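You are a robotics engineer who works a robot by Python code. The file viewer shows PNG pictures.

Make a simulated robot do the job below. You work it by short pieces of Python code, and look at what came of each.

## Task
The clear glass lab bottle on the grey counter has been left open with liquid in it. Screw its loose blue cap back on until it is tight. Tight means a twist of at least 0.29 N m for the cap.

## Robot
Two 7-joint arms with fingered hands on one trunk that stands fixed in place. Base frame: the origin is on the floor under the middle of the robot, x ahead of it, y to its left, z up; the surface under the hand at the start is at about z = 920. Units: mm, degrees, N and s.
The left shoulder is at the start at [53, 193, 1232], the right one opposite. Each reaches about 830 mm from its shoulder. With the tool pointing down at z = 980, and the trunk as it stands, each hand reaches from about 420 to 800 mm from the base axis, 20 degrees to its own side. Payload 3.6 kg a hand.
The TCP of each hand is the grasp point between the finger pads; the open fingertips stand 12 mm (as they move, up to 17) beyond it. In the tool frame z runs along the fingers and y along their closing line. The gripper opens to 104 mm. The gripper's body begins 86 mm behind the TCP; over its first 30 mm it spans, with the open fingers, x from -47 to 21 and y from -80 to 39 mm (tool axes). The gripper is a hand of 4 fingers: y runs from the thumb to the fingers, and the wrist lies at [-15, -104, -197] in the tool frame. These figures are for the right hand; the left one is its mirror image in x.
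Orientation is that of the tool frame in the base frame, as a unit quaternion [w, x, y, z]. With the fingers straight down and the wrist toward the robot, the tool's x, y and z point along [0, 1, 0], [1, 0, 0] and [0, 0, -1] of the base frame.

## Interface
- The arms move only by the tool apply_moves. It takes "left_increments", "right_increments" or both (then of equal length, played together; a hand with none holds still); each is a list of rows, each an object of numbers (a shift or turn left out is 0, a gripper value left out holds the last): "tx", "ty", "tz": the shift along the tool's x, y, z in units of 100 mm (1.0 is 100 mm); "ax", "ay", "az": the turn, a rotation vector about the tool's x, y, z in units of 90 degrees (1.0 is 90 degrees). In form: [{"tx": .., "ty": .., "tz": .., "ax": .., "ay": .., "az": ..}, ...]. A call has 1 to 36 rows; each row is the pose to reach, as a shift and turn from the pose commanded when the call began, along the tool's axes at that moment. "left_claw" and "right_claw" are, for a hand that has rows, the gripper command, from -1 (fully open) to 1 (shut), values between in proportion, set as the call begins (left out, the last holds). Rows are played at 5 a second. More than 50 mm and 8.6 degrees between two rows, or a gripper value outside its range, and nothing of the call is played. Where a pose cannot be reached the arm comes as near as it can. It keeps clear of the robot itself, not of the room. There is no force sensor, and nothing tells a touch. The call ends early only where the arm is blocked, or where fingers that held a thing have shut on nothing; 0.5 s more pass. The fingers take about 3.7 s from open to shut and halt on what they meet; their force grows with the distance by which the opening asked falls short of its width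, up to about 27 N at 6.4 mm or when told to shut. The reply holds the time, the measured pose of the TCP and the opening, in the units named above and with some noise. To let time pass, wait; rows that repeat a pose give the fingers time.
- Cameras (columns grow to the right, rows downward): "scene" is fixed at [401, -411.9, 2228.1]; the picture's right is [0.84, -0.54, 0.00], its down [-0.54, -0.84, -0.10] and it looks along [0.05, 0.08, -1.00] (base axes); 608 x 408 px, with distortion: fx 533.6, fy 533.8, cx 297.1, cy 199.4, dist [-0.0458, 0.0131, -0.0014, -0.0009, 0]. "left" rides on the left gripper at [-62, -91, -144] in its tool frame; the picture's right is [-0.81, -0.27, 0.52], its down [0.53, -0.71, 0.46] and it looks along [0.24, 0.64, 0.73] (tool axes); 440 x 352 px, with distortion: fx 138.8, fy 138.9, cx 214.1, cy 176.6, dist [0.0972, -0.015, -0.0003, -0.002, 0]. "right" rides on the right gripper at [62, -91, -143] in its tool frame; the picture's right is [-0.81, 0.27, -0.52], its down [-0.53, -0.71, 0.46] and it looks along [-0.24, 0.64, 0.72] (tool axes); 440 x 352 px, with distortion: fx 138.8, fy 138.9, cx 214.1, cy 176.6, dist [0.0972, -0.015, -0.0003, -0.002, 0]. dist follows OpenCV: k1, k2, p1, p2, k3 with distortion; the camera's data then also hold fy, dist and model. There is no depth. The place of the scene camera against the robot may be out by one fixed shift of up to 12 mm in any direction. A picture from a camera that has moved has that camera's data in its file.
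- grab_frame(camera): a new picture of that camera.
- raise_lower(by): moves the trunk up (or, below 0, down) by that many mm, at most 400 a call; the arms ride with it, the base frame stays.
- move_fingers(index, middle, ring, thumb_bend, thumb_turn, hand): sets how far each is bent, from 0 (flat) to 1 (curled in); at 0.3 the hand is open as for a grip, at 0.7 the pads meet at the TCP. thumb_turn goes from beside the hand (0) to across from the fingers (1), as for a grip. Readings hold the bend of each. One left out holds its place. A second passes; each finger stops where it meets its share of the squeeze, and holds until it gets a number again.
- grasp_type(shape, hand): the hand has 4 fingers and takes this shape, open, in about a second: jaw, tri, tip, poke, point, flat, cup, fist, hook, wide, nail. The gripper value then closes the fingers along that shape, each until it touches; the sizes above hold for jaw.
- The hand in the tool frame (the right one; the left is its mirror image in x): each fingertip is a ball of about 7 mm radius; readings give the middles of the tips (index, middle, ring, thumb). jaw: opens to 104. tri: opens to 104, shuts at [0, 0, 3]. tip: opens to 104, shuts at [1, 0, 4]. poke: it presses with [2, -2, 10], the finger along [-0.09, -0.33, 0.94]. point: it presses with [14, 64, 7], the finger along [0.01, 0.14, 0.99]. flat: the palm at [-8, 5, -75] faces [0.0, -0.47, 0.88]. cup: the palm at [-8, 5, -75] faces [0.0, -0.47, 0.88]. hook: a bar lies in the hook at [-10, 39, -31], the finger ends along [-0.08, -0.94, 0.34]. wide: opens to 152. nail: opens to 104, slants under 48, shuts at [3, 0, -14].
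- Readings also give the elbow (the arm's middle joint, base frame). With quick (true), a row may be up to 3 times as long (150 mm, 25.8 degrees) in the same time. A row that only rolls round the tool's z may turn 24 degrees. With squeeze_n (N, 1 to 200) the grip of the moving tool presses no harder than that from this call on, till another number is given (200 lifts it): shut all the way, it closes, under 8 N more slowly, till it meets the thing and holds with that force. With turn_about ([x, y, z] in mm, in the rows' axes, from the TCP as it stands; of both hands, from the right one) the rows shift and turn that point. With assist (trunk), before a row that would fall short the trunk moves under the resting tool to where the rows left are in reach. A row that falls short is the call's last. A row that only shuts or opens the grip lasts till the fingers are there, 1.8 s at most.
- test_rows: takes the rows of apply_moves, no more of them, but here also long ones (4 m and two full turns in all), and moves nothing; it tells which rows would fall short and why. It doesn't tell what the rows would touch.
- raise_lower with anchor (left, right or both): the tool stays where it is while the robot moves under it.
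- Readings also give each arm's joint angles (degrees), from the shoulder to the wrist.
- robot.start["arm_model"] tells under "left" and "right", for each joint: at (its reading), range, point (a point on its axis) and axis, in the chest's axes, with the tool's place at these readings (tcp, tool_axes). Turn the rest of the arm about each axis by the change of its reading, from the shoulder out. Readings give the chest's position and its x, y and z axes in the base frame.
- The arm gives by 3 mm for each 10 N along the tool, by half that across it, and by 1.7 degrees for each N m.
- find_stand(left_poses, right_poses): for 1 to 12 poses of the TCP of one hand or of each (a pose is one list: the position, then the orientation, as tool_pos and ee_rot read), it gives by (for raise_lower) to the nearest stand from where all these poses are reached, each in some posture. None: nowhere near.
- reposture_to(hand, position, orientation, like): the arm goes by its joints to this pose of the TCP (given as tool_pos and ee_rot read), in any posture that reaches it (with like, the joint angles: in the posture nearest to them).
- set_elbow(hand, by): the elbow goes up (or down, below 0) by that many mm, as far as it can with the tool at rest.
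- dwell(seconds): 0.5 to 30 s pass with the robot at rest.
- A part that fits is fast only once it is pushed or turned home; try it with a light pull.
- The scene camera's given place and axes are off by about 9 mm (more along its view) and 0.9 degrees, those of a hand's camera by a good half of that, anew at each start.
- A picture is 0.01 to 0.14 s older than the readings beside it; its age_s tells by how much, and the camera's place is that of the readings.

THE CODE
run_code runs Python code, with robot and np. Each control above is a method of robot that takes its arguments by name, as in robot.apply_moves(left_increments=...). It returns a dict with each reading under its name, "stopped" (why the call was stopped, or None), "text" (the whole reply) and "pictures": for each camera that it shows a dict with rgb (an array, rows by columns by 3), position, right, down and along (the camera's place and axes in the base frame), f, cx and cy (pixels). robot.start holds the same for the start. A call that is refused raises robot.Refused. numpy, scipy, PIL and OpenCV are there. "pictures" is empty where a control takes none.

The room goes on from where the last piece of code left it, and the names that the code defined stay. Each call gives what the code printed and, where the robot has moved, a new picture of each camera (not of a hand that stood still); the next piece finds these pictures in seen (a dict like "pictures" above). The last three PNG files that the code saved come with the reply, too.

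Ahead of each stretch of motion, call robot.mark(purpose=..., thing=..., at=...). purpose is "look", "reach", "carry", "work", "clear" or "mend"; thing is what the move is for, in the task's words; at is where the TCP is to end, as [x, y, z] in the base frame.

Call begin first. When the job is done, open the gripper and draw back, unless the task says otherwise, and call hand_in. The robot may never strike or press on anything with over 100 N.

Request:
begin()

```text
The code runs in /workdir/runs/start0.
clock: 0.0
left_tool_pos: [416.2, -59.4, 1231.1]
left_ee_rot: [0.0, 0.707, 0.707, 0.0]
left_opening: 103.7
left_shape: jaw
left_bend: [0.3, 0.3, 0.3, 0.3, 0.97]
left_fingertips: [[-5.9, 58.2, 2.5], [11.2, 58.5, 3.4], [27.9, 59.7, 0.1], [-0.1, -59.3, 1.2]]
left_joint angles: [144.4, 14.8, -85.2, 107.7, -92.9, 94.8, -87.3]
left_elbow: [312.3, 244.9, 1399.3]
right_tool_pos: [258.0, -373.4, 1229.8]
right_ee_rot: [0.0, 0.707, 0.707, 0.0]
right_opening: 103.7
right_shape: jaw
right_bend: [0.3, 0.3, 0.3, 0.3, 0.97]
right_fingertips: [[6.3, 58.1, 2.9], [-10.6, 58.9, 4.6], [-28.3, 58.9, 0.4], [0.0, -58.4, 2.4]]
right_joint angles: [106.8, 116.6, -38.5, 132.9, -68.7, 87.0, -156.1]
right_elbow: [-70.0, -479.8, 1266.9]
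trunk travel left (down, up): [-460.0, 76.0]
chest position: [34.3, 0.2, 1240.2]
chest axes: [[0.9281, 0.0004, -0.3724], [-0.0004, 1.0, 0.0], [0.3724, 0.0002, 0.9281]]
at 0 s; pictures: scene, right, left
```

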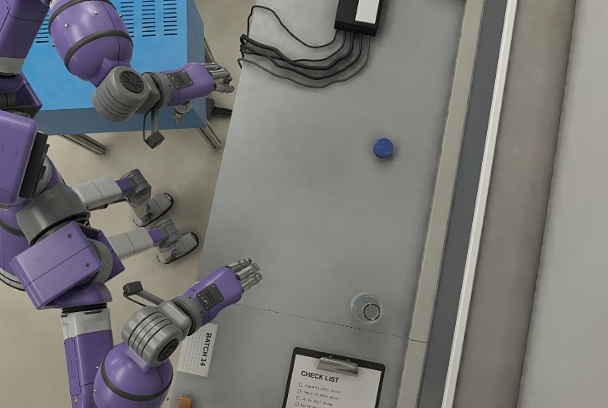

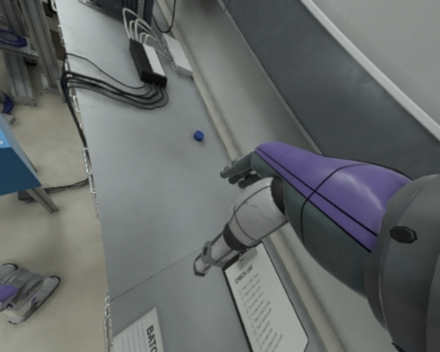

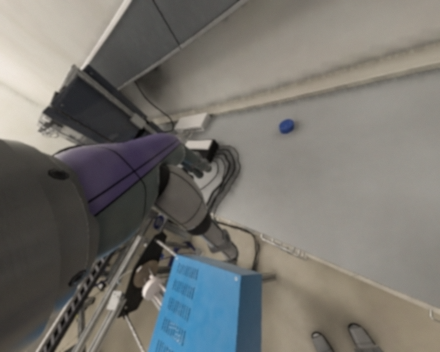

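```python
import cv2, json
from PIL import Image
S=robot.start
print(S.keys())
for k,p in S['pictures'].items():
    print(k,{a:(b if a!='rgb' else b.shape) for a,b in p.items()})
print(json.dumps(S['arm_model']))
print(S['text'])
def crop(p,x0,y0,x1,y1,s,name):
    im=Image.fromarray(np.asarray(p['rgb'],dtype=np.uint8)).crop((x0,y0,x1,y1)).resize(((x1-x0)*s,(y1-y0)*s),Image.BICUBIC); im.save(name)
P=S['pictures']
crop(P['scene'],0,0,608,408,2,'a.png')
crop(P['scene'],335,275,400,340,12,'b.png')
crop(P['scene'],355,120,415,180,12,'c.png')
```

```text
dict_keys(['stopped', 'text', 'clock', 'left_tool_pos', 'left_ee_rot', 'left_opening', 'left_shape', 'left_bend', 'left_fingertips', 'left_joint angles', 'left_elbow', 'right_tool_pos', 'right_ee_rot', 'right_opening', 'right_shape', 'right_bend', 'right_fingertips', 'right_joint angles', 'right_elbow', 'trunk travel left (down, up)', 'chest position', 'chest axes', 'pictures', 'arm_model'])
scene {'position': array([ 401. , -411.9, 2228.1]), 'right': array([ 0.8394, -0.5435,  0.    ]), 'down': array([-0.5409, -0.8355, -0.0961]), 'along': array([ 0.0522,  0.0807, -0.9954]), 'f': 533.6, 'cx': 297.1, 'cy': 199.4, 'fy': 533.8, 'dist': array([-0.0458,  0.0131, -0.0014, -0.0009,  0.    ]), 'model': 'radial', 'age_s': 0.093, 'rgb': (408, 608, 3)}
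right {'position': array([ 167.6, -311.1, 1372.9]), 'right': array([ 0.2748, -0.811 ,  0.5165]), 'down': array([-0.7135, -0.5321, -0.4558]), 'along': array([ 0.6446, -0.2433, -0.7248]), 'f': 138.8, 'cx': 214.1, 'cy': 176.6, 'fy': 138.9, 'dist': array([ 0.0972, -0.015 , -0.0003, -0.002 ,  0.    ]), 'model': 'radial', 'age_s': 0.03, 'rgb': (352, 440, 3)}
left {'position': array([ 326.2, -120.9, 1372.9]), 'right': array([-0.274 , -0.8114, -0.5164]), 'down': array([-0.7149,  0.531 , -0.4551]), 'along': array([ 0.6434,  0.2445, -0.7255]), 'f': 138.8, 'cx': 214.1, 'cy': 176.6, 'fy': 138.9, 'dist': array([ 0.0972, -0.015 , -0.0003, -0.002 ,  0.    ]), 'model': 'radial', 'age_s': 0.029, 'rgb': (352, 440, 3)}
{"left": {"at": [144.43, 14.82, -85.2, 107.75, -92.95, 94.82, -87.26], "range": [[-66.0, 170.0], [-23.0, 147.0], [-147.0, 147.0], [2.0, 144.0], [-164.0, 164.0], [-115.0, 115.0], [-172.0, 172.0]], "point": [[20.0, 124.6, 0.0], [20.0, 192.6, 0.0], [72.6, 216.5, 73.6], [197.8, 244.3, 252.8], [205.3, 151.1, 277.3], [186.7, -43.8, 278.1], [233.8, -43.8, 249.6]], "axis": [[0.0, -1.0, 0.0], [-0.8135, 0.0, 0.5816], [-0.5623, -0.2558, -0.7864], [0.823, -0.0808, -0.5622], [0.095, 0.9955, -0.004], [0.5169, -0.0459, 0.8548], [-0.8557, -0.0007, 0.5175]], "slides": [false, false, false, false, false, false, false], "tcp": [357.1, -58.8, 133.9], "tool_axes": [[-0.0017, 1.0, -0.0013], [0.9282, 0.002, 0.372], [0.372, -0.0006, -0.9282]]}, "right": {"at": [106.83, 116.62, -38.52, 132.94, -68.74, 87.0, -156.1], "range": [[-66.0, 170.0], [-23.0, 147.0], [-147.0, 147.0], [2.0, 144.0], [-164.0, 164.0], [-115.0, 115.0], [-172.0, 172.0]], "point": [[20.0, -124.6, 0.0], [20.0, -192.6, 0.0], [-20.2, -276.3, -12.1], [-104.9, -479.7, -13.9], [-60.4, -467.0, 70.9], [40.8, -387.7, 218.7], [87.9, -387.7, 190.3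]], "axis": [[0.0, -1.0, 0.0], [0.2895, 0.0, -0.9572], [-0.4289, -0.894, -0.1297], [-0.8498, 0.3506, 0.3935], [0.5164, 0.4048, 0.7546], [-0.2101, 0.9142, -0.3466], [0.856, 0.0008, -0.5169]], "slides": [false, false, false, false, false, false, false], "tcp": [211.2, -372.6, 74.6], "tool_axes": [[-0.0007, 1.0, 0.0003], [0.928, 0.0005, 0.3725], [0.3725, 0.0006, -0.928]]}}
clock: 0.0
left_tool_pos: [416.2, -59.4, 1231.1]
left_ee_rot: [0.0, 0.707, 0.707, 0.0]
left_opening: 103.7
left_shape: jaw
left_bend: [0.3, 0.3, 0.3, 0.3, 0.97]
left_fingertips: [[-5.9, 58.2, 2.5], [11.2, 58.5, 3.4], [27.9, 59.7, 0.1], [-0.1, -59.3, 1.2]]
left_joint angles: [144.4, 14.8, -85.2, 107.7, -92.9, 94.8, -87.3]
left_elbow: [312.3, 244.9, 1399.3]
right_tool_pos: [258.0, -373.4, 1229.8]
right_ee_rot: [0.0, 0.707, 0.707, 0.0]
right_opening: 103.7
right_shape: jaw
right_bend: [0.3, 0.3, 0.3, 0.3, 0.97]
right_fingertips: [[6.3, 58.1, 2.9], [-10.6, 58.9, 4.6], [-28.3, 58.9, 0.4], [0.0, -58.4, 2.4]]
right_joint angles: [106.8, 116.6, -38.5, 132.9, -68.7, 87.0, -156.1]
right_elbow: [-70.0, -479.8, 1266.9]
trunk travel left (down, up): [-460.0, 76.0]
chest position: [34.3, 0.2, 1240.2]
chest axes: [[0.9281, 0.0004, -0.3724], [-0.0004, 1.0, 0.0], [0.3724, 0.0002, 0.9281]]
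at 0 s; pictures: a.png, b.png, c.png
```

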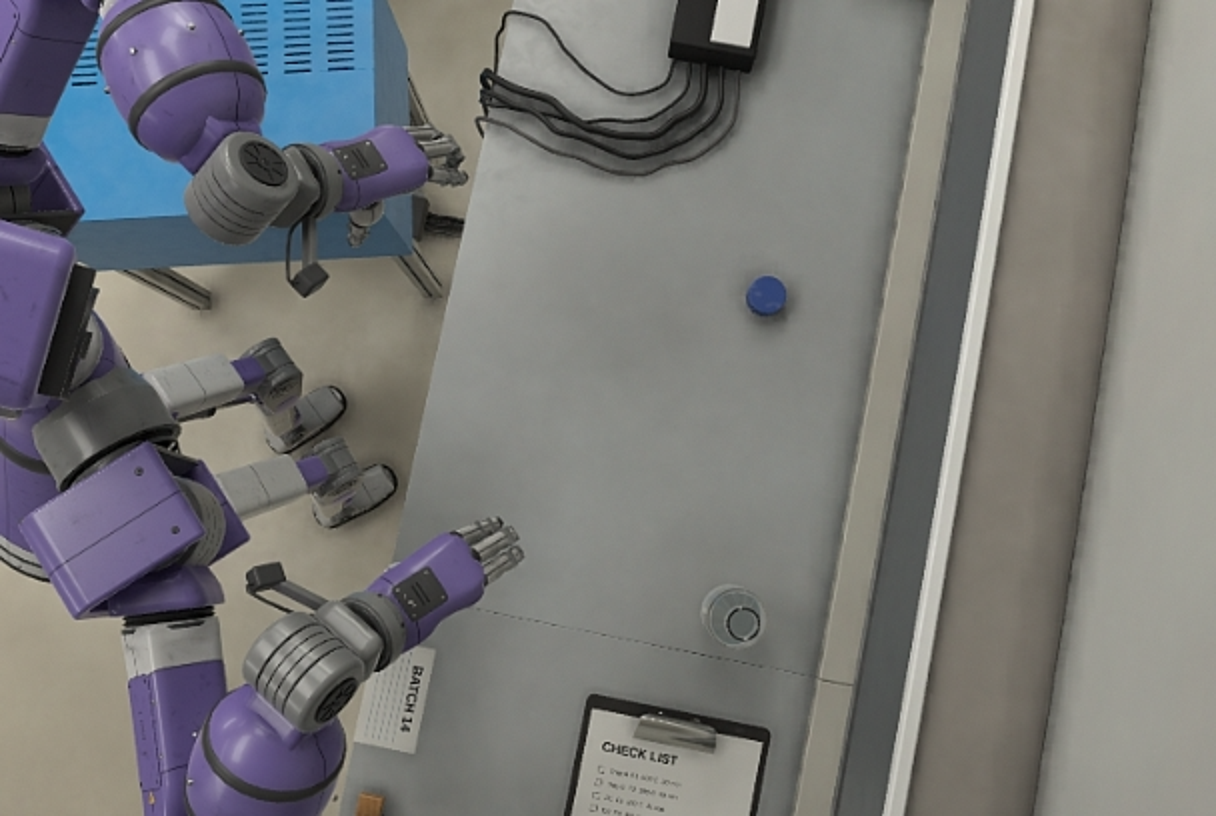

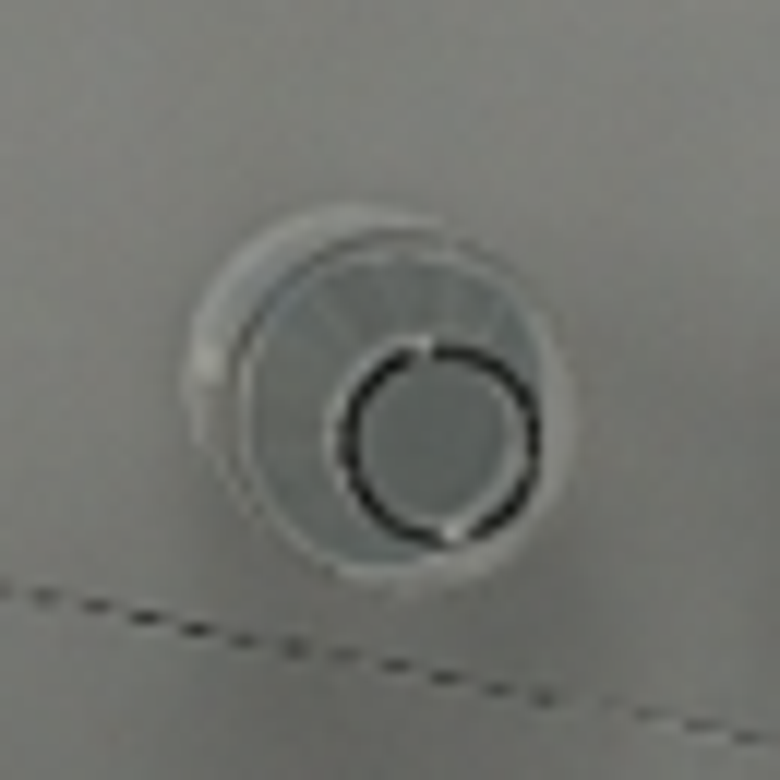

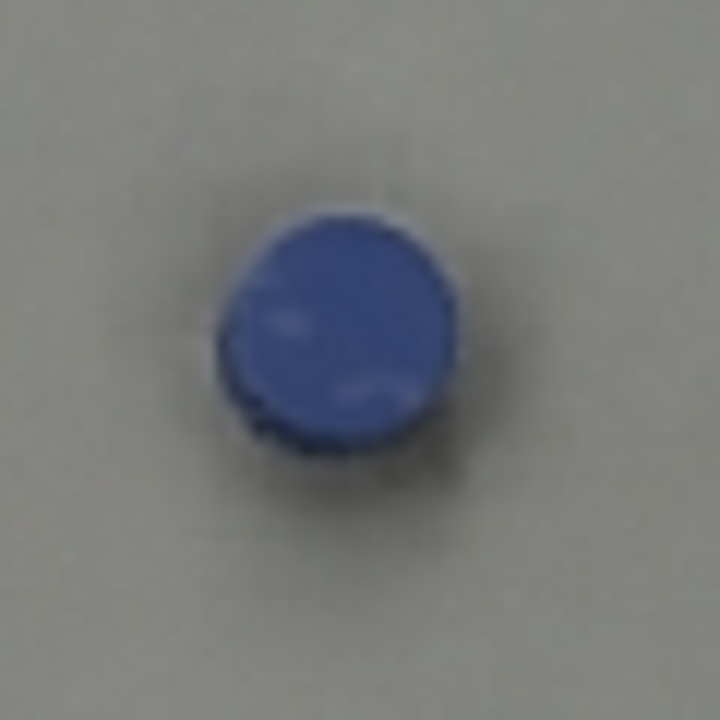

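```python
from scipy.spatial.transform import Rotation as Rot
from scipy.optimize import least_squares
np.set_printoptions(precision=2,suppress=True,linewidth=160)
def Kof(p): return np.array([[p['f'],0,p['cx']],[0,p['fy'],p['cy']],[0,0,1.]])
def Rof(p): return np.array([p['right'],p['down'],p['along']])
def ray(p,u,v):
    n=cv2.undistortPointsIter(np.array([[[u,v]]],float),Kof(p),np.array(p['dist'],float),None,None,(3,100,1e-9))[0,0]
    d=Rof(p).T@np.array([n[0],n[1],1]); return d/np.linalg.norm(d)
def onz(p,u,v,z):
    d=ray(p,u,v); o=np.array(p['position']); return o+d*(z-o[2])/d[2]
def proj(p,X):
    X=np.atleast_2d(X).astype(float); c=(X-p['position'])@Rof(p).T
    return cv2.projectPoints(c,np.zeros(3),np.zeros(3),Kof(p),np.array(p['dist'],float))[0][:,0]
def tri(obs):
    A=np.zeros((3,3));b=np.zeros(3)
    for p,u,v in obs:
        d=ray(p,u,v);M=np.eye(3)-np.outer(d,d);A+=M;b+=M@p['position']
    X=np.linalg.solve(A,b)
    return X,[np.linalg.norm(np.cross(X-p['position'],ray(p,u,v))) for p,u,v in obs]
def blue(p):
    a=np.asarray(p['rgb']).astype(float)
    m=((a[...,2]-a[...,0]>30)&(a[...,2]-a[...,1]>25)&(a[...,1]>a[...,0])).astype(np.uint8)
    n,l,st,c=cv2.connectedComponentsWithStats(m)
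    return [(st[i],c[i]) for i in range(1,n) if st[i][4]>20]
for k in P: print(k,blue(P[k]))
sc=P['scene']
for z in (920,945): print('cap',onz(sc,355+343/12-.5,120+326/12-.5,z), np.linalg.norm(onz(sc,355+228/12,147,z)-onz(sc,355+460/12,147,z)))
for z in (1020,1060,1100): print('mouth',onz(sc,335+440/12-.5,275+445/12-.5,z),np.linalg.norm(onz(sc,335+338/12,312,z)-onz(sc,335+543/12,312,z)))
print('base',onz(sc,335+355/12-.5,275+375/12-.5,920))
for u,v in [(255,5),(172,400),(466,0),(400,400),(490,0),(419,400),(520,0),(445,400),(294,347),(385,364)]: print(u,v,onz(sc,u,v,920))
crop(P['right'],140,90,320,300,5,'a.png')
crop(P['left'],250,90,440,300,5,'b.png')
```

```text
scene [(array([ 110,    0,   79,   74, 4362], dtype=int32), array([155.41,  32.91])), (array([  21,    9,   76,  102, 3504], dtype=int32), array([53.84, 75.68])), (array([374, 138,  19,  19, 272], dtype=int32), array([382.93, 147.  ]))]
right [(array([  5, 104,   6,   8,  32], dtype=int32), array([  7.31, 106.94])), (array([  0, 128,  11,  22, 147], dtype=int32), array([  3.82, 141.06])), (array([194, 131,  10,   9,  72], dtype=int32), array([198.42, 135.04]))]
left [(array([280, 120,  13,  13, 134], dtype=int32), array([285.93, 125.73])), (array([ 149,  256,   92,   96, 6830], dtype=int32), array([197.79, 309.47]))]
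cap [ 721.03 -311.6   920.  ] 48.29385605867705
cap [ 714.92 -313.52  945.  ] 47.37087891513521
mouth [ 466.48 -615.74 1020.  ] 38.306305577540705
mouth [ 464.31 -608.99 1060.  ] 37.037989856075896
mouth [ 462.14 -602.24 1100.  ] 35.769674134611115
base [ 465.2  -611.55  920.  ]
255 5 [651.13 173.   920.  ]
172 400 [ -44.73 -548.73  920.  ]
466 0 [1116.49 -109.47  920.  ]
400 400 [ 414.2  -845.87  920.  ]
490 0 [1169.46 -142.99  920.  ]
419 400 [ 452.43 -871.05  920.  ]
520 0 [1236.04 -185.01  920.  ]
445 400 [ 504.84 -905.67  920.  ]
294 347 [ 269.31 -601.65  920.  ]
385 364 [ 430.98 -755.1   920.  ]
at 0 s; pictures: a.png, b.png
```

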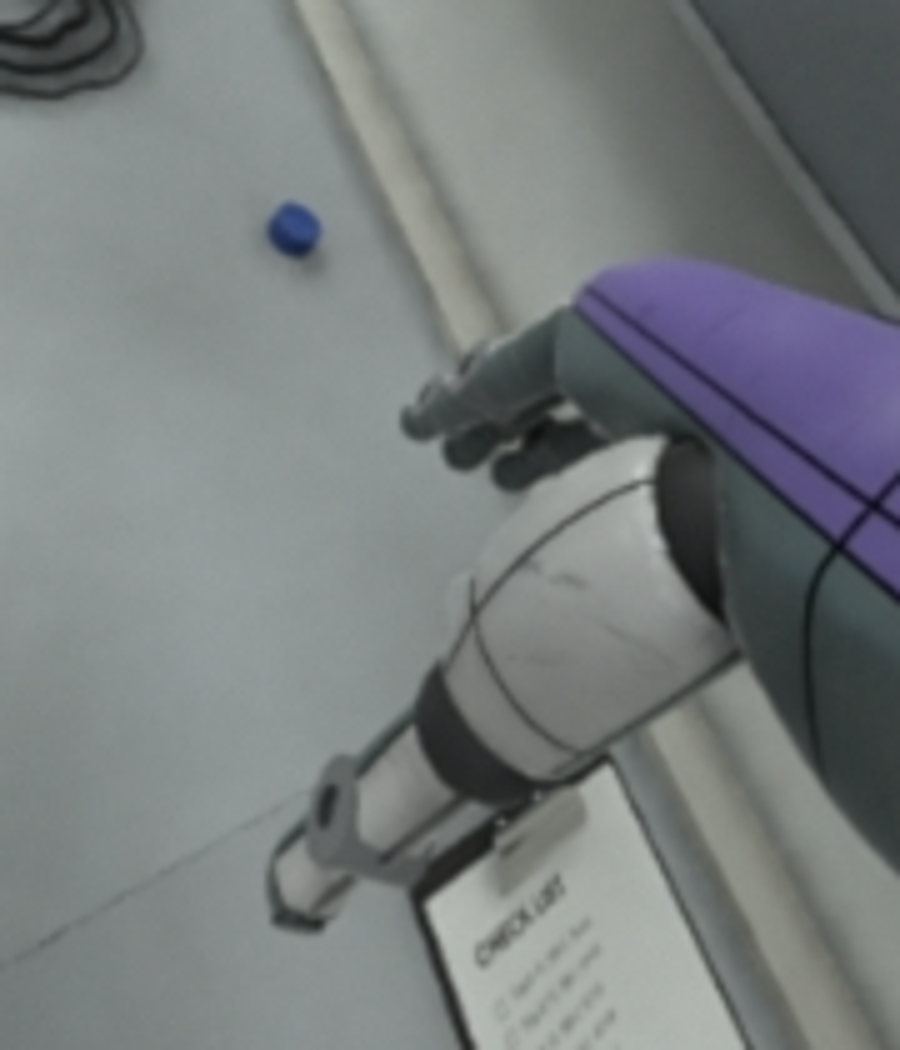

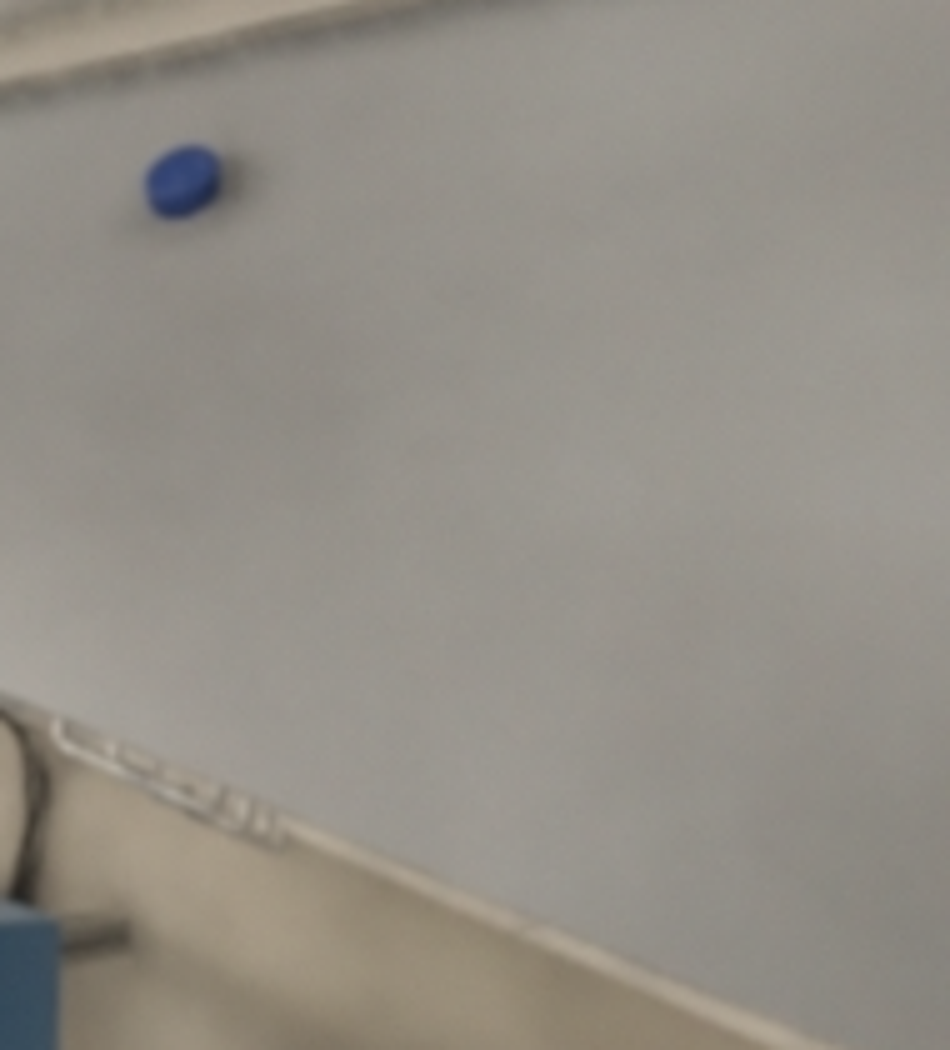

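```python
print(tri([(sc,383,147.2),(P['right'],198.4,135.1),(P['left'],286.1,125.8)]))
print(tri([(P['right'],198.4,135.1),(P['left'],286.1,125.8)]))
print(proj(P['right'],[[465,-610,920],[465,-610,1060]]),proj(P['left'],[[465,-610,920],[465,-610,1060]]))
def q2R(q): return Rot.from_quat([q[1],q[2],q[3],q[0]]).as_matrix()
def R2q(R):
    q=Rot.from_matrix(R).as_quat(); return [float(q[3]),float(q[0]),float(q[1]),float(q[2])]
Rz=lambda a: Rot.from_euler('z',a,degrees=True).as_matrix()
Rx=lambda a: Rot.from_euler('x',a,degrees=True).as_matrix()
Ry=lambda a: Rot.from_euler('y',a,degrees=True).as_matrix()
RD=np.array([[0,1,0],[1,0,0],[0,0,-1.]]).T
def down(yaw): return Rz(yaw)@RD
def side(hand,yaw):
    z=np.array([1,0,0.]); x=np.array([0,0,1.]) if hand=='right' else np.array([0,0,-1.]); y=np.cross(z,x)
    return Rz(yaw)@np.array([x,y,z]).T
def pose(p,R): return [float(a) for a in p]+R2q(R)
def fs(**k):
    try:
        r=robot.find_stand(**k); return r['text']
    except Exception as e: return 'ERR '+str(e)
print('R cap',fs(right_poses=[pose([715,-313,935],down(-10))]))
print('L cap',fs(left_poses=[pose([715,-313,935],down(-35))]))
for yaw in (-60,-80,-90,-100): print('L bottle side',yaw,fs(left_poses=[pose([465,-610,980],side('left',yaw))]))
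print('L bottle top',fs(left_poses=[pose([465,-610,1060],down(-60))]))
print('R bottle top',fs(right_poses=[pose([465,-610,1060],down(-40))]))
for yaw in (-30,0,30): print('R bottle side',yaw,fs(right_poses=[pose([465,-610,980],side('right',yaw))]))
```

```text
(array([ 718.8 , -308.88,  940.71]), [np.float64(6.367619285295745), np.float64(1.0472074826979323), np.float64(5.929704752490871)])
(array([ 731.17, -308.37,  931.58]), [np.float64(1.0731952943231193), np.float64(1.0731952943231577)])
[[235.37 212.8 ]
 [260.54 202.2 ]] [[526.14  95.61]
 [497.17  57.44]]
R cap by: -200.0
L cap by: None
L bottle side -60 by: None
L bottle side -80 by: None
L bottle side -90 by: None
L bottle side -100 by: None
L bottle top by: None
R bottle top by: 0.0
R bottle side -30 by: 0.0
R bottle side 0 by: 0.0
R bottle side 30 by: -100.0
at 0 s; pictures: scene
```

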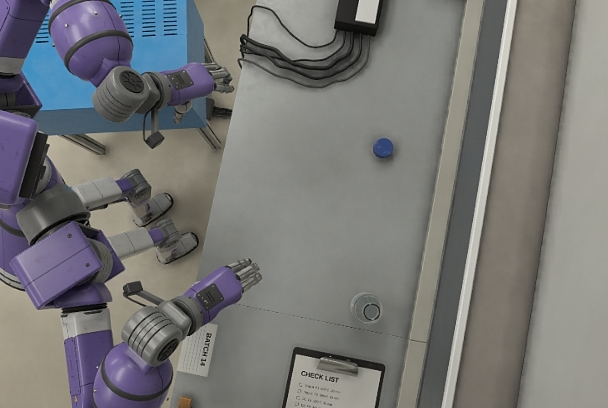

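```python
from scipy.spatial.transform import Slerp
cmd={'left':(np.array(S['left_tool_pos'],float),RD.copy()),'right':(np.array(S['right_tool_pos'],float),RD.copy())}
def rows_of(hand,poses):
    p0,R0=cmd[hand]; out=[]
    for p,R in poses:
        t=R0.T@(np.array(p,float)-p0)/100; a=Rot.from_matrix(R0.T@R).as_rotvec(degrees=True)/90
        out.append(dict(tx=float(t[0]),ty=float(t[1]),tz=float(t[2]),ax=float(a[0]),ay=float(a[1]),az=float(a[2])))
    return out
def test(**k):
    try:
        r=robot.test_rows(**{h+'_increments':rows_of(h,v) for h,v in k.items()}); return r['text']
    except Exception as e: return 'ERR '+str(e)
B=np.array([465,-608,1055.]); C=np.array([720,-310,940.])
print(test(right=[(B+[0,0,80],down(-40)),(B,down(-40))]))
print(test(right=[(C+[0,0,80],down(-15)),(C,down(-15))]))
W=np.array([480,-220,1055.])
print(test(right=[(W,down(a)) for a in range(0,181,15)]))
print(test(right=[(W,down(a)) for a in range(0,-181,-15)]))
AM=S['arm_model']
def fk(hand,q,st=S,allp=False):
    m=AM[hand]; R=np.eye(3); t=np.zeros(3); pts=[]
    for i in range(7):
        a=np.array(m['axis'][i]);a/=np.linalg.norm(a);p=np.array(m['point'][i])
        pts.append(R@p+t)
        Ri=Rot.from_rotvec(a*np.radians(q[i]-m['at'][i])).as_matrix()
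        t=t+R@(p-Ri@p); R=R@Ri
    Cx=np.array(st['chest axes']).T; c=np.array(st['chest position'])
    p=Cx@(R@np.array(m['tcp'])+t)+c; Rt=Cx@R@np.array(m['tool_axes']).T
    if allp: return p,Rt,[Cx@x+c for x in pts]
    return p,Rt
print(fk('right',S['right_joint angles'],allp=True))
```

```text
every row is in reach
right fingertips at the last pose, as now bent (base frame): [[514.0, -640.0, 1052.0], [504.0, -653.0, 1051.0], [493.0, -666.0, 1055.0], [420.0, -569.0, 1053.0]]
every row is in reach
right fingertips at the last pose, as now bent (base frame): [[778.0, -318.0, 938.0], [775.0, -335.0, 937.0], [770.0, -351.0, 941.0], [664.0, -293.0, 939.0]]
right hand would fall short: row 4, 5, 6, 7, 8, 9, 10, 11, 12, 13 (row 4: joint 7 at its end (1 is at the shoulder); short by 0.0 mm and 7.0 degrees; another posture of the arm reaches the last pose; with assist the robot looks for a place from which the rows are in reach)
right fingertips at the last pose, as now bent (base frame): [[422.0, -225.0, 1053.0], [421.0, -208.0, 1052.0], [421.0, -191.0, 1056.0], [539.0, -219.0, 1054.0]]
every row is in reach
right fingertips at the last pose, as now bent (base frame): [[422.0, -225.0, 1053.0], [421.0, -208.0, 1052.0], [421.0, -191.0, 1056.0], [539.0, -219.0, 1054.0]]
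(array([ 258.31, -372.22, 1230.87]), array([[-0.,  1., -0.],
       [ 1.,  0.,  0.],
       [ 0., -0., -1.]]), [array([  52.91, -124.39, 1232.75]), array([  52.94, -192.39, 1232.75]), array([  11.19, -276.13, 1236.51]), array([ -67.93, -479.58, 1266.43]), array([   4.94, -466.88, 1328.56]), array([ 153.88, -387.56, 1428.08]), array([ 187.01, -387.5 , 1384.17])])
at 0 s; pictures: scene
```

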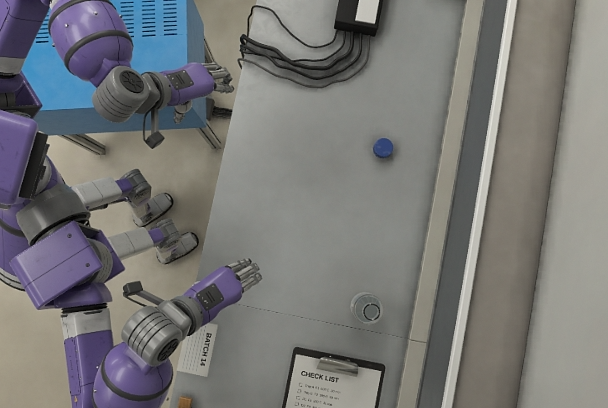

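```python
for W in ([480,-220,1055.],[440,-230,1055.],[420,-280,1055.],[480,-160,1055.]):
    print(W,test(right=[(W,down(a)) for a in range(30,-331,-15)]).split('\n')[0])
def sideL(yaw,pitch): return Rz(yaw)@Ry(pitch)@side('left',0)
for Wl in ([480,-220,985.],[440,-230,985.],[420,-280,985.]):
  for yaw in (-50,-70,-90,-110):
    for pitch in (0,15):
        print(Wl,yaw,pitch,test(left=[(np.array(Wl)-sideL(yaw,pitch)[:,2]*100,sideL(yaw,pitch)),(Wl,sideL(yaw,pitch))]).split('\n')[0])
print(sideL(-90,0))
```

```text
[480, -220, 1055.0] right hand would fall short: row 16, 17, 18, 19, 20, 21, 22, 23, 24 (row 16: the arm would meet the other arm; short by 0.0 mm and 258.0 degrees; another posture of the arm reaches the last pose; with assist the robot looks for a place from which the rows are in reach)
[440, -230, 1055.0] right hand would fall short: row 16, 17, 18, 19, 20, 21, 22, 23, 24 (row 16: joint 7 at its end (1 is at the shoulder); short by 1.0 mm and 126.0 degrees; another posture of the arm reaches the last pose; with assist the robot looks for a place from which the rows are in reach)
[420, -280, 1055.0] right hand would fall short: row 16, 17, 18, 19, 20, 21, 22, 23, 24, 25 (row 16: joint 1, 3, 7 at its end (1 is at the shoulder); short by 2.0 mm and 132.0 degrees; another posture of the arm reaches the last pose; with assist the robot looks for a place from which the rows are in reach)
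[480, -160, 1055.0] right hand would fall short: row 6, 7, 8, 9, 10, 11, 12, 13, 14, 15, 16, 17, 18, 19, 20, 21, 22, 23, 24 (row 6: the arm would meet the other arm; short by 0.0 mm and 6.0 degrees; another posture of the arm reaches the last pose; with assist the robot looks for a place from which the rows are in reach)
[480, -220, 985.0] -50 0 left hand would fall short: row 1, 2 (row 1: the arm would meet the robot's body; short by 35.0 mm and 13.0 degrees; another posture of the arm reaches the last pose; with assist the robot looks for a place from which the rows are in reach)
[480, -220, 985.0] -50 15 every row is in reach
[480, -220, 985.0] -70 0 left hand would fall short: row 1, 2 (row 1: joint 5 at its end (1 is at the shoulder); short by 103.0 mm and 36.0 degrees; another posture of the arm reaches the last pose; with assist the robot looks for a place from which the rows are in reach)
[480, -220, 985.0] -70 15 left hand would fall short: row 1, 2 (row 1: joint 5 at its end (1 is at the shoulder); short by 67.0 mm and 22.0 degrees; another posture of the arm reaches the last pose; with assist the robot looks for a place from which the rows are in reach)
[480, -220, 985.0] -90 0 every row is in reach
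[480, -220, 985.0] -90 15 every row is in reach
[480, -220, 985.0] -110 0 every row is in reach
[480, -220, 985.0] -110 15 every row is in reach
[440, -230, 985.0] -50 0 left hand would fall short: row 1, 2 (row 1: the arm would meet the robot's body; short by 35.0 mm and 13.0 degrees; another posture of the arm reaches the last pose; with assist the robot looks for a place from which the rows are in reach)
[440, -230, 985.0] -50 15 every row is in reach
[440, -230, 985.0] -70 0 left hand would fall short: row 1, 2 (row 1: joint 5 at its end (1 is at the shoulder); short by 105.0 mm and 37.0 degrees; another posture of the arm reaches the last pose; with assist the robot looks for a place from which the rows are in reach)
[440, -230, 985.0] -70 15 left hand would fall short: row 1, 2 (row 1: joint 5 at its end (1 is at the shoulder); short by 67.0 mm and 22.0 degrees; another posture of the arm reaches the last pose; with assist the robot looks for a place from which the rows are in reach)
[440, -230, 985.0] -90 0 every row is in reach
[440, -230, 985.0] -90 15 every row is in reach
[440, -230, 985.0] -110 0 every row is in reach
[440, -230, 985.0] -110 15 every row is in reach
[420, -280, 985.0] -50 0 left hand would fall short: row 1, 2 (row 1: joint 2, 5, 6 at its end (1 is at the shoulder); short by 46.0 mm and 15.0 degrees; the last pose is in reach with the trunk moved by -100.0 mm; with assist the robot looks for a place from which the rows are in reach)
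[420, -280, 985.0] -50 15 left hand would fall short: row 2 (row 2: joint 2, 5, 6 at its end (1 is at the shoulder); short by 89.0 mm and 0.0 degrees; another posture of the arm reaches the last pose; with assist the robot looks for a place from which the rows are in reach)
[420, -280, 985.0] -70 0 left hand would fall short: row 1, 2 (row 1: joint 5 at its end (1 is at the shoulder); short by 109.0 mm and 35.0 degrees; another posture of the arm reaches the last pose; with assist the robot looks for a place from which the rows are in reach)
[420, -280, 985.0] -70 15 left hand would fall short: row 1, 2 (row 1: joint 2, 5 at its end (1 is at the shoulder); short by 42.0 mm and 13.0 degrees; another posture of the arm reaches the last pose; with assist the robot looks for a place from which the rows are in reach)
[420, -280, 985.0] -90 0 every row is in reach
[420, -280, 985.0] -90 15 left hand would fall short: row 2 (row 2: the arm would meet the robot's body; short by 25.0 mm and 0.0 degrees; another posture of the arm reaches the last pose; with assist the robot looks for a place from which the rows are in reach)
[420, -280, 985.0] -110 0 every row is in reach
[420, -280, 985.0] -110 15 every row is in reach
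[[ 0.  1.  0.]
 [ 0.  0. -1.]
 [-1.  0.  0.]]
at 0 s; pictures: scene
```

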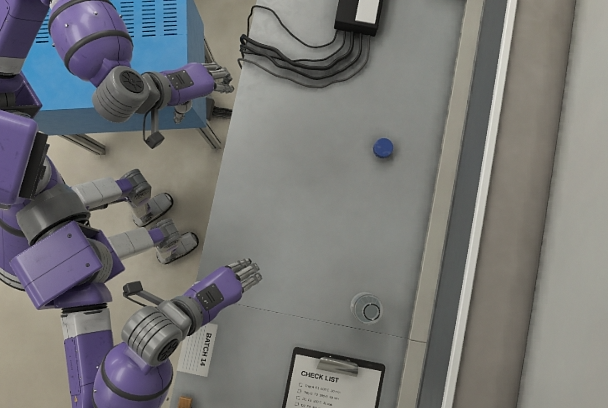

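```python
def ik(hand,p,R,q0,st=S,w=0.02,qp=None):
    lo,hi=np.array(AM[hand]['range']).T
    q0=np.clip(np.array(q0,float),lo+.1,hi-.1); qp=q0 if qp is None else np.array(qp)
    def f(q):
        a,Ra=fk(hand,q,st)
        return np.r_[a-p,3*Rot.from_matrix(Ra@R.T).as_rotvec(degrees=True),w*(q-qp)]
    s=least_squares(f,q0,bounds=(lo,hi))
    return s.x,np.linalg.norm(s.fun[:6])
def interp(a,b,n):
    sl=Slerp([0,1],Rot.from_matrix([a[1],b[1]]))
    return [(np.array(a[0])+(np.array(b[0])-np.array(a[0]))*t,sl(t).as_matrix()) for t in np.linspace(0,1,n+1)[1:]]
nE=np.array([0.72,-0.694]); 
def edge(p): return (np.array(p[:2])-[651,173])@nE
for Wl in ([480,-220,985.],[450,-250,985.]):
  for yaw in (-80,-90,-100,-110):
    for pitch in (0,10,20):
        q=S['left_joint angles']; R=sideL(yaw,pitch); pre=(np.array(Wl)-R[:,2]*100,R)
        for p_,R_ in interp(cmd['left'],pre,8)+interp(pre,(Wl,R),2):
            q,e=ik('left',p_,R_,q)
        pts=fk('left',q,allp=True)[2]
        print(Wl,yaw,pitch,q.round(),round(e,1),'elb',pts[3].round(),'wr',pts[5].round(),round(edge(pts[5])))
```

```text
[480, -220, 985.0] -80 0 [  30.   -7.  -39.   92. -164.   14. -106.] 0.0 elb [120. 137. 932.] wr [343. -44. 970.] -71
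[480, -220, 985.0] -80 10 [  26.  -15.  -31.   98. -164.   30. -121.] 0.0 elb [100.  99. 938.] wr [ 343.  -44. 1004.] -71
[480, -220, 985.0] -80 20 [  24.  -23.  -24.  100. -164.   43. -137.] 10.1 elb [ 92.  60. 952.] wr [ 352.  -41. 1029.] -67
[480, -220, 985.0] -90 0 [  46.    6.  -54.   89. -164.    8.  -83.] 0.0 elb [197. 204. 955.] wr [376. -23. 970.] -63
[480, -220, 985.0] -90 10 [  48.    7.  -54.   94. -164.   22.  -87.] 0.0 elb [206. 207. 960.] wr [ 376.  -23. 1004.] -62
[480, -220, 985.0] -90 20 [  50.    6.  -53.   98. -164.   36.  -91.] 0.0 elb [217. 201. 966.] wr [ 376.  -29. 1038.] -58
[480, -220, 985.0] -100 0 [  62.   13.  -71.   83. -154.   -2.  -74.] 0.0 elb [ 261.  237. 1003.] wr [411.  -8. 970.] -47
[480, -220, 985.0] -100 10 [  67.   15.  -73.   89. -156.   10.  -73.] 0.0 elb [ 276.  247. 1020.] wr [ 411.   -8. 1004.] -47
[480, -220, 985.0] -100 20 [  73.   16.  -77.   93. -157.   20.  -71.] 0.0 elb [ 298.  252. 1046.] wr [ 410.  -14. 1038.] -43
[480, -220, 985.0] -110 0 [  87.   13. -104.   75. -119.  -24.  -81.] 0.0 elb [ 332.  234. 1096.] wr [449.   1. 970.] -26
[480, -220, 985.0] -110 10 [  66.   12.  -66.   80.  -78.   17. -155.] 0.0 elb [ 278.  234. 1019.] wr [ 449.    1. 1004.] -26
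[480, -220, 985.0] -110 20 [  75.   15.  -75.   85. -105.   18. -124.] 0.0 elb [ 303.  246. 1052.] wr [ 447.   -5. 1038.] -23
[450, -250, 985.0] -80 0 [  17.  -23.  -28.   93. -139.   20. -152.] 0.0 elb [ 56.  58. 950.] wr [313. -74. 970.] -72
[450, -250, 985.0] -80 10 [  18.  -23.  -30.   98. -164.   29. -133.] 1.5 elb [ 61.  57. 950.] wr [ 314.  -73. 1003.] -72
[450, -250, 985.0] -80 20 [  21.  -23.  -29.  100. -164.   39. -137.] 19.2 elb [ 75.  58. 951.] wr [ 329.  -63. 1020.] -68
[450, -250, 985.0] -90 0 [  40.    0.  -51.   91. -164.   11.  -92.] 0.0 elb [165. 172. 941.] wr [346. -53. 970.] -63
[450, -250, 985.0] -90 10 [  39.   -2.  -48.   96. -164.   26. -100.] 0.0 elb [162. 162. 941.] wr [ 346.  -53. 1004.] -63
[450, -250, 985.0] -90 20 [  32.  -13.  -37.   99. -164.   43. -122.] 0.1 elb [129. 106. 941.] wr [ 346.  -59. 1038.] -59
[450, -250, 985.0] -100 0 [  56.    9.  -67.   86. -164.    3.  -71.] 0.0 elb [239. 214. 982.] wr [381. -38. 970.] -48
[450, -250, 985.0] -100 10 [  61.   11.  -70.   91. -164.   15.  -71.] 0.0 elb [259. 224. 999.] wr [ 381.  -38. 1004.] -48
[450, -250, 985.0] -100 20 [  69.   12.  -76.   95. -164.   26.  -68.] 0.0 elb [ 287.  230. 1028.] wr [ 380.  -44. 1038.] -44
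[450, -250, 985.0] -110 0 [  77.   11.  -91.   78. -131.  -14.  -83.] 0.0 elb [ 307.  225. 1052.] wr [419. -29. 970.] -27
[450, -250, 985.0] -110 10 [  78.   13.  -87.   84. -131.   -0.  -87.] 0.0 elb [ 311.  233. 1060.] wr [ 419.  -29. 1004.] -27
[450, -250, 985.0] -110 20 [  80.   13.  -85.   88. -136.   13.  -86.] 0.0 elb [ 318.  235. 1071.] wr [ 417.  -35. 1038.] -24
at 0 s; pictures: none, as the robot has not moved
```

```python
for W in ([480,-220,1055.],[450,-250,1055.]):
    q=S['right_joint angles']
    for a in range(30,-271,-20):
        q,e=ik('right',np.array(W),down(a),q)
        pts=fk('right',q,allp=True)[2]
        print(a,q.round(),round(e,1),'elb',pts[3].round(),'wr',pts[5].round())
```

```text
30 [  89.   69.  -60.  119. -104.   67. -161.] 0.0 elb [ 185. -474. 1194.] wr [ 397. -285. 1252.]
10 [  90.   66.  -60.  124. -118.   76. -134.] 0.0 elb [ 196. -468. 1190.] wr [ 380. -253. 1252.]
-10 [  91.   61.  -61.  126. -127.   91. -112.] 0.0 elb [ 221. -452. 1183.] wr [ 375. -217. 1252.]
-30 [  92.   54.  -63.  125. -132.  107.  -93.] 0.0 elb [ 252. -428. 1176.] wr [ 382. -181. 1252.]
-50 [ 104.   49.  -77.  120. -126.  115.  -70.] 0.0 elb [ 279. -408. 1209.] wr [ 401. -150. 1252.]
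-70 [ 119.   43.  -95.  112. -111.  115.  -47.] 0.0 elb [ 299. -385. 1261.] wr [ 430. -127. 1252.]
-90 [ 125.   37. -104.  103.  -98.  115.  -29.] 0.0 elb [ 313. -359. 1288.] wr [ 465. -116. 1252.]
-110 [ 128.   33. -110.   93.  -86.  115.  -14.] 0.0 elb [ 322. -338. 1301.] wr [ 502. -117. 1252.]
-130 [ 129.   30. -113.   83.  -74.  115.   -1.] 0.0 elb [ 328. -325. 1304.] wr [ 536. -130. 1252.]
-150 [ 128.   29. -114.   75.  -65.  115.   12.] 0.0 elb [ 331. -321. 1300.] wr [ 563. -155. 1252.]
-170 [ 127.   30. -114.   69.  -56.  114.   27.] 0.0 elb [ 330. -326. 1294.] wr [ 580. -187. 1252.]
-190 [ 126.   33. -114.   67.  -49.  109.   42.] 0.0 elb [ 323. -340. 1290.] wr [ 585. -223. 1252.]
-210 [ 127.   38. -114.   68.  -43.  102.   57.] 0.0 elb [ 310. -363. 1289.] wr [ 578. -259. 1252.]
-230 [ 128.   44. -115.   74.  -39.   91.   73.] 0.0 elb [ 289. -390. 1290.] wr [ 559. -290. 1252.]
-250 [ 131.   51. -116.   82.  -39.   78.   90.] 0.0 elb [ 263. -418. 1292.] wr [ 530. -313. 1252.]
-270 [ 135.   57. -120.   91.  -42.   65.  109.] 0.0 elb [ 233. -441. 1295.] wr [ 495. -324. 1252.]
30 [  87.   78.  -58.  123. -100.   63. -164.] 0.0 elb [ 142. -492. 1208.] wr [ 367. -315. 1252.]
10 [  87.   76.  -58.  129. -115.   72. -136.] 0.0 elb [ 152. -488. 1204.] wr [ 350. -283. 1252.]
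-10 [  88.   70.  -59.  132. -125.   88. -113.] 0.0 elb [ 179. -477. 1194.] wr [ 345. -247. 1252.]
-30 [  90.   62.  -61.  132. -129.  105.  -93.] 0.0 elb [ 215. -456. 1184.] wr [ 352. -211. 1252.]
-50 [ 102.   57.  -75.  127. -125.  115.  -71.] 0.0 elb [ 247. -437. 1207.] wr [ 371. -180. 1252.]
-70 [ 120.   51.  -96.  120. -111.  115.  -46.] 0.0 elb [ 271. -416. 1262.] wr [ 400. -157. 1252.]
-90 [ 127.   45. -106.  112.  -98.  115.  -28.] 0.0 elb [ 288. -392. 1290.] wr [ 435. -146. 1252.]
-110 [ 130.   40. -111.  102.  -86.  115.  -13.] 0.0 elb [ 299. -374. 1303.] wr [ 472. -147. 1252.]
-130 [ 130.   38. -113.   93.  -75.  115.    1.] 0.0 elb [ 306. -363. 1305.] wr [ 506. -160. 1252.]
-150 [ 129.   38. -113.   85.  -66.  115.   15.] 0.0 elb [ 308. -361. 1300.] wr [ 533. -185. 1252.]
-170 [ 128.   39. -113.   80.  -58.  113.   29.] 0.0 elb [ 306. -366. 1295.] wr [ 550. -217. 1252.]
-190 [ 128.   42. -114.   77.  -50.  108.   44.] 0.0 elb [ 298. -379. 1291.] wr [ 555. -253. 1252.]
-210 [ 129.   46. -114.   77.  -45.  101.   59.] 0.0 elb [ 282. -398. 1289.] wr [ 548. -289. 1252.]
-230 [ 130.   52. -115.   81.  -42.   91.   74.] 0.0 elb [ 260. -421. 1288.] wr [ 529. -320. 1252.]
-250 [ 133.   59. -116.   88.  -42.   80.   90.] 0.0 elb [ 231. -445. 1286.] wr [ 500. -343. 1252.]
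-270 [ 136.   65. -118.   97.  -46.   68.  109.] 0.0 elb [ 199. -465. 1284.] wr [ 465. -354. 1252.]
at 0 s; pictures: none, as the robot has not moved
```

```python
print('blue corner',tri([(sc,188,99),(P['left'],241,276)]))
for z in (700,800,900): print(z,onz(sc,188,99,z),onz(sc,40,110,z),onz(sc,186,0,z))
rs=[robot.grab_frame(camera='scene') for i in range(12)]
print(rs[0]['text'])
for h in ('left','right'):
    a=np.array([r[h+'_tool_pos'] for r in rs]); print(h,a.mean(0),a.std(0))
    a=np.array([r[h+'_ee_rot'] for r in rs]); print(a.mean(0)*1000,a.std(0)*1000)
    a=np.array([r[h+'_fingertips'] for r in rs]); print(a.mean(0),a.std(0))
    a=np.array([r[h+'_joint angles'] for r in rs]); print(a.mean(0),a.std(0))
sc0=dict(rs[0]['pictures']['scene']); sc0['rgb']=np.mean([r['pictures']['scene']['rgb'] for r in rs],0)
crop(sc0,335,275,400,340,12,'b.png')
print(rs[-1]['clock'])
```

```text
blue corner (array([374.28,  83.26, 855.67]), [np.float64(4.356984074281614), np.float64(4.356984074281705)])
700 [373.06 134.63 700.  ] [-12.22 346.64 700.  ] [527.9  398.08 700.  ]
800 [374.89  98.87 800.  ] [ 14.83 297.   800.  ] [519.59 345.07 800.  ]
900 [376.72  63.1  900.  ] [ 41.87 247.36 900.  ] [511.29 292.07 900.  ]
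taken
Traceback (most recent call last):
  File "code8", line 7, in <module>
    a=np.array([r[h+'_tool_pos'] for r in rs]); print(h,a.mean(0),a.std(0))
                ~^^^^^^^^^^^^^^^
KeyError: 'left_tool_pos'
at 0 s; pictures: none, as the robot has not moved
```

```python
print(rs[0].keys())
sc0=dict(rs[0]['pictures']['scene']); sc0['rgb']=np.mean([r['pictures']['scene']['rgb'] for r in rs],0)
def grab(cam,n=6):
    ps=[robot.grab_frame(camera=cam)['pictures'][cam] for i in range(n)]
    p=dict(ps[0])
    for k in ('rgb','position','right','down','along'): p[k]=np.mean([x[k] for x in ps],0)
    p['sd']=np.std([x['position'] for x in ps],0)
    return p
R0=grab('right');L0=grab('left');print(R0['position'],R0['sd'],L0['position'],L0['sd'])
from scipy.interpolate import CubicSpline
def ease(n):
    t=np.linspace(0,1,n+1)[1:]; return (1-np.cos(np.pi*t))/2
def bez(hand,ctrl,R1,n,rot_end=1.0):
    p0,R0_=cmd[hand]; pts=np.array([p0]+[np.array(c,float) for c in ctrl]); sl=Slerp([0,1],Rot.from_matrix([R0_,R1])); out=[]
    for s in ease(n):
        q=pts.copy()
        while len(q)>1: q=q[:-1]*(1-s)+q[1:]*s
        out.append((q[0],sl(min(1,s/rot_end)).as_matrix()))
    return out
log=[]
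def err(r,h):
    p,R=cmd[h]; return np.array(r[h+'_tool_pos'])-p, Rot.from_matrix(q2R(r[h+'_ee_rot'])@R.T).as_rotvec(degrees=True)
def show(r,hs):
    print('t',r['clock'],'stopped',r['stopped'],'chest',r['chest position'])
    for h in hs:
        print(h,r[h+'_tool_pos'],'err',*err(r,h),'open',r[h+'_opening'],r[h+'_bend'],r[h+'_fingertips'],r[h+'_joint angles'],r[h+'_elbow'])
def go(left=None,right=None,**k):
    a={}
    if left: a['left_increments']=rows_of('left',left)
    if right: a['right_increments']=rows_of('right',right)
    r=robot.apply_moves(**a,**k); log.append(r)
    if left: cmd['left']=(np.array(left[-1][0],float),left[-1][1])
    if right: cmd['right']=(np.array(right[-1][0],float),right[-1][1])
    show(r,[h for h,v in (('left',left),('right',right)) if v])
    if r['stopped']: print(r['text'])
    return r
W=np.array([470,-235.])
RL=sideL(-100,12)
Lpre=np.r_[W,990]-RL[:,2]*120
pl=bez('left',[Lpre+[0,40,80],Lpre],RL,24)
pr=bez('right',[[400,-540,1230],[465,-608,1150]],down(-40),24)
print(Lpre,test(left=pl,right=pr))
```

```text
dict_keys(['stopped', 'text', 'taken', 'pictures'])
[ 167.6 -311.1 1372.9] [0. 0. 0.] [ 326.2 -120.9 1372.9] [0. 0. 0.]
[ 490.38 -119.41 1014.95] every row is in reach
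left fingertips at the last pose, as now bent (base frame): [[547.0, -133.0, 1020.0], [548.0, -130.0, 1003.0], [550.0, -123.0, 987.0], [432.0, -111.0, 1014.0]]
right fingertips at the last pose, as now bent (base frame): [[514.0, -640.0, 1147.0], [504.0, -653.0, 1146.0], [493.0, -666.0, 1150.0], [420.0, -569.0, 1148.0]]
at 0 s; pictures: scene
```

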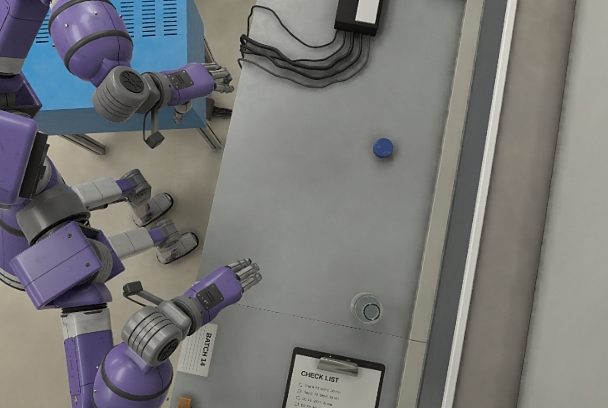

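```python
def steps(hand,ps):
    a=[cmd[hand]]+list(ps)
    return max(np.linalg.norm(np.array(b[0])-c[0]) for b,c in zip(a[1:],a)), max(np.degrees(Rot.from_matrix(b[1]@c[1].T).magnitude()) for b,c in zip(a[1:],a))
n=28
pl=bez('left',[Lpre+[0,40,80],Lpre],RL,n)
pr=bez('right',[[400,-540,1230],[465,-608,1150]],down(-40),n)
print(steps('left',pl),steps('right',pr))
q=S['left_joint angles'];mn=[]
for p_,R_ in pl:
    q,e=ik('left',p_,R_,q); pts=fk('left',q,allp=True)[2]; mn.append([pts[3][2],pts[5][2],e])
mn=np.array(mn);print(mn.min(0),mn.max(0))
t=test(left=pl,right=pr);print(t)
if t.startswith('every') and steps('left',pl)[1]<8.6 and mn[:,:2].min()>980:
    robot.mark(purpose='reach',thing='clear glass lab bottle',at=[465,-608,1150])
    r=robot.grasp_type(shape='tri',hand='right'); show(r,['right','left'])
    r=go(left=pl,right=pr)
```

```text
(np.float64(13.800274999957214), np.float64(4.396673235617254)) (np.float64(18.972897246444678), np.float64(2.2392895220661653))
[1074.91 1041.2     0.  ] [1400.12 1427.47    0.  ]
every row is in reach
left fingertips at the last pose, as now bent (base frame): [[547.0, -133.0, 1020.0], [548.0, -130.0, 1003.0], [550.0, -123.0, 987.0], [432.0, -111.0, 1014.0]]
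right fingertips at the last pose, as now bent (base frame): [[514.0, -640.0, 1147.0], [504.0, -653.0, 1146.0], [493.0, -666.0, 1150.0], [420.0, -569.0, 1148.0]]
t 0.9 stopped None chest [34.3, 0.2, 1240.2]
right [257.8, -373.6, 1229.8] err [-0.2 -0.2  0. ] [0. 0. 0.] open 102.1 [0.31, 0.3, 0.92, 0.3, 0.97] [[9.3, 57.5, 3.2], [-8.7, 59.5, 4.1], [-24.7, -6.6, -50.6], [0.0, -58.4, 2.4]] [106.8, 116.6, -38.5, 132.9, -68.7, 87.0, -156.1] [-70.0, -479.8, 1266.9]
left [416.1, -59.5, 1231.1] err [-0.1 -0.1  0. ] [0. 0. 0.] open 103.7 [0.3, 0.3, 0.3, 0.3, 0.97] [[-5.9, 58.2, 2.5], [11.2, 58.5, 3.4], [27.9, 59.7, 0.1], [-0.1, -59.3, 1.2]] [144.4, 14.8, -85.2, 107.8, -92.9, 94.8, -87.3] [312.3, 244.9, 1399.3]
t 6.8 stopped None chest [34.3, 0.2, 1240.1]
left [490.4, -118.7, 1015.4] err [0.02 0.71 0.45] [ 0.09 -0.02  0.2 ] open 103.7 [0.3, 0.3, 0.3, 0.3, 0.97] [[-5.9, 58.2, 2.5], [11.2, 58.5, 3.4], [27.9, 59.7, 0.1], [-0.1, -59.3, 1.2]] [74.5, 33.6, -76.9, 101.3, -141.7, 7.6, -77.1] [279.0, 339.4, 1069.8]
right [465.7, -607.5, 1149.3] err [ 0.7  0.5 -0.7] [0.06 0.15 0.31] open 102.1 [0.31, 0.3, 0.95, 0.3, 0.97] [[9.3, 57.5, 3.2], [-8.7, 59.5, 4.1], [-24.3, -6.5, -55.4], [0.2, -59.3, 2.1]] [87.2, 82.3, -39.1, 80.4, -118.1, 84.1, -149.0] [119.8, -500.9, 1227.7]
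at 7 s; pictures: scene, right, left
```

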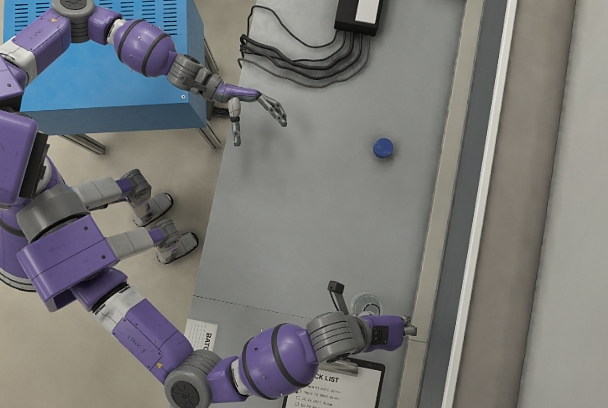

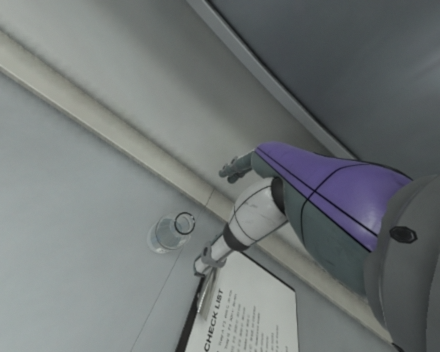

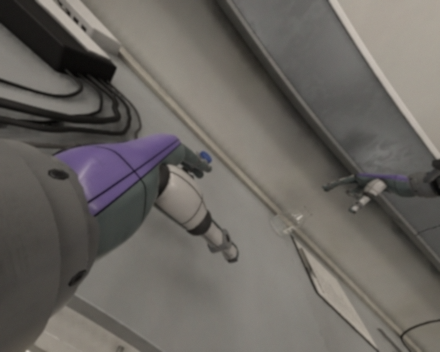

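```python
st1=r
R1=grab('right');L1=grab('left');sc1=grab('scene')
def cropc(p,x0,y0,x1,y1,s,name,curves=(),pts=(),norm=True):
    a=np.asarray(p['rgb'],float)[y0:y1,x0:x1]
    if norm:
        lo,hi=np.percentile(a,[0.3,99.9]); a=np.clip((a-lo)/(hi-lo)*255,0,255)
    im=cv2.resize(a.astype(np.float32),None,fx=s,fy=s,interpolation=cv2.INTER_CUBIC).clip(0,255).astype(np.uint8).copy()
    T=lambda uv:((np.array(uv)+.5-[x0,y0])*s)
    for c in curves: cv2.polylines(im,[(T(proj(p,c))*16).astype(np.int32)],False,(255,0,0),1,cv2.LINE_AA,4)
    for c in pts:
        for uv in T(proj(p,c)): cv2.circle(im,(int(uv[0]),int(uv[1])),3,(0,255,0),-1)
    Image.fromarray(im).save(name)
def circ(c,r,z):
    a=np.linspace(0,2*np.pi,60); return np.c_[c[0]+r*np.cos(a),c[1]+r*np.sin(a),0*a+z]
def tips(r,h): return np.array(r[h+'_fingertips'])@q2R(r[h+'_ee_rot']).T+r[h+'_tool_pos']
cropc(R1,135,150,255,285,8,'a.png',pts=[tips(r,'right')])
cropc(L1,180,140,390,275,6,'b.png',pts=[tips(r,'right'),tips(r,'left')])
cropc(sc1,210,80,440,360,4,'c.png',pts=[tips(r,'right'),tips(r,'left'),R1['position']])
```

```text
at 7 s; pictures: a.png, b.png, c.png
```

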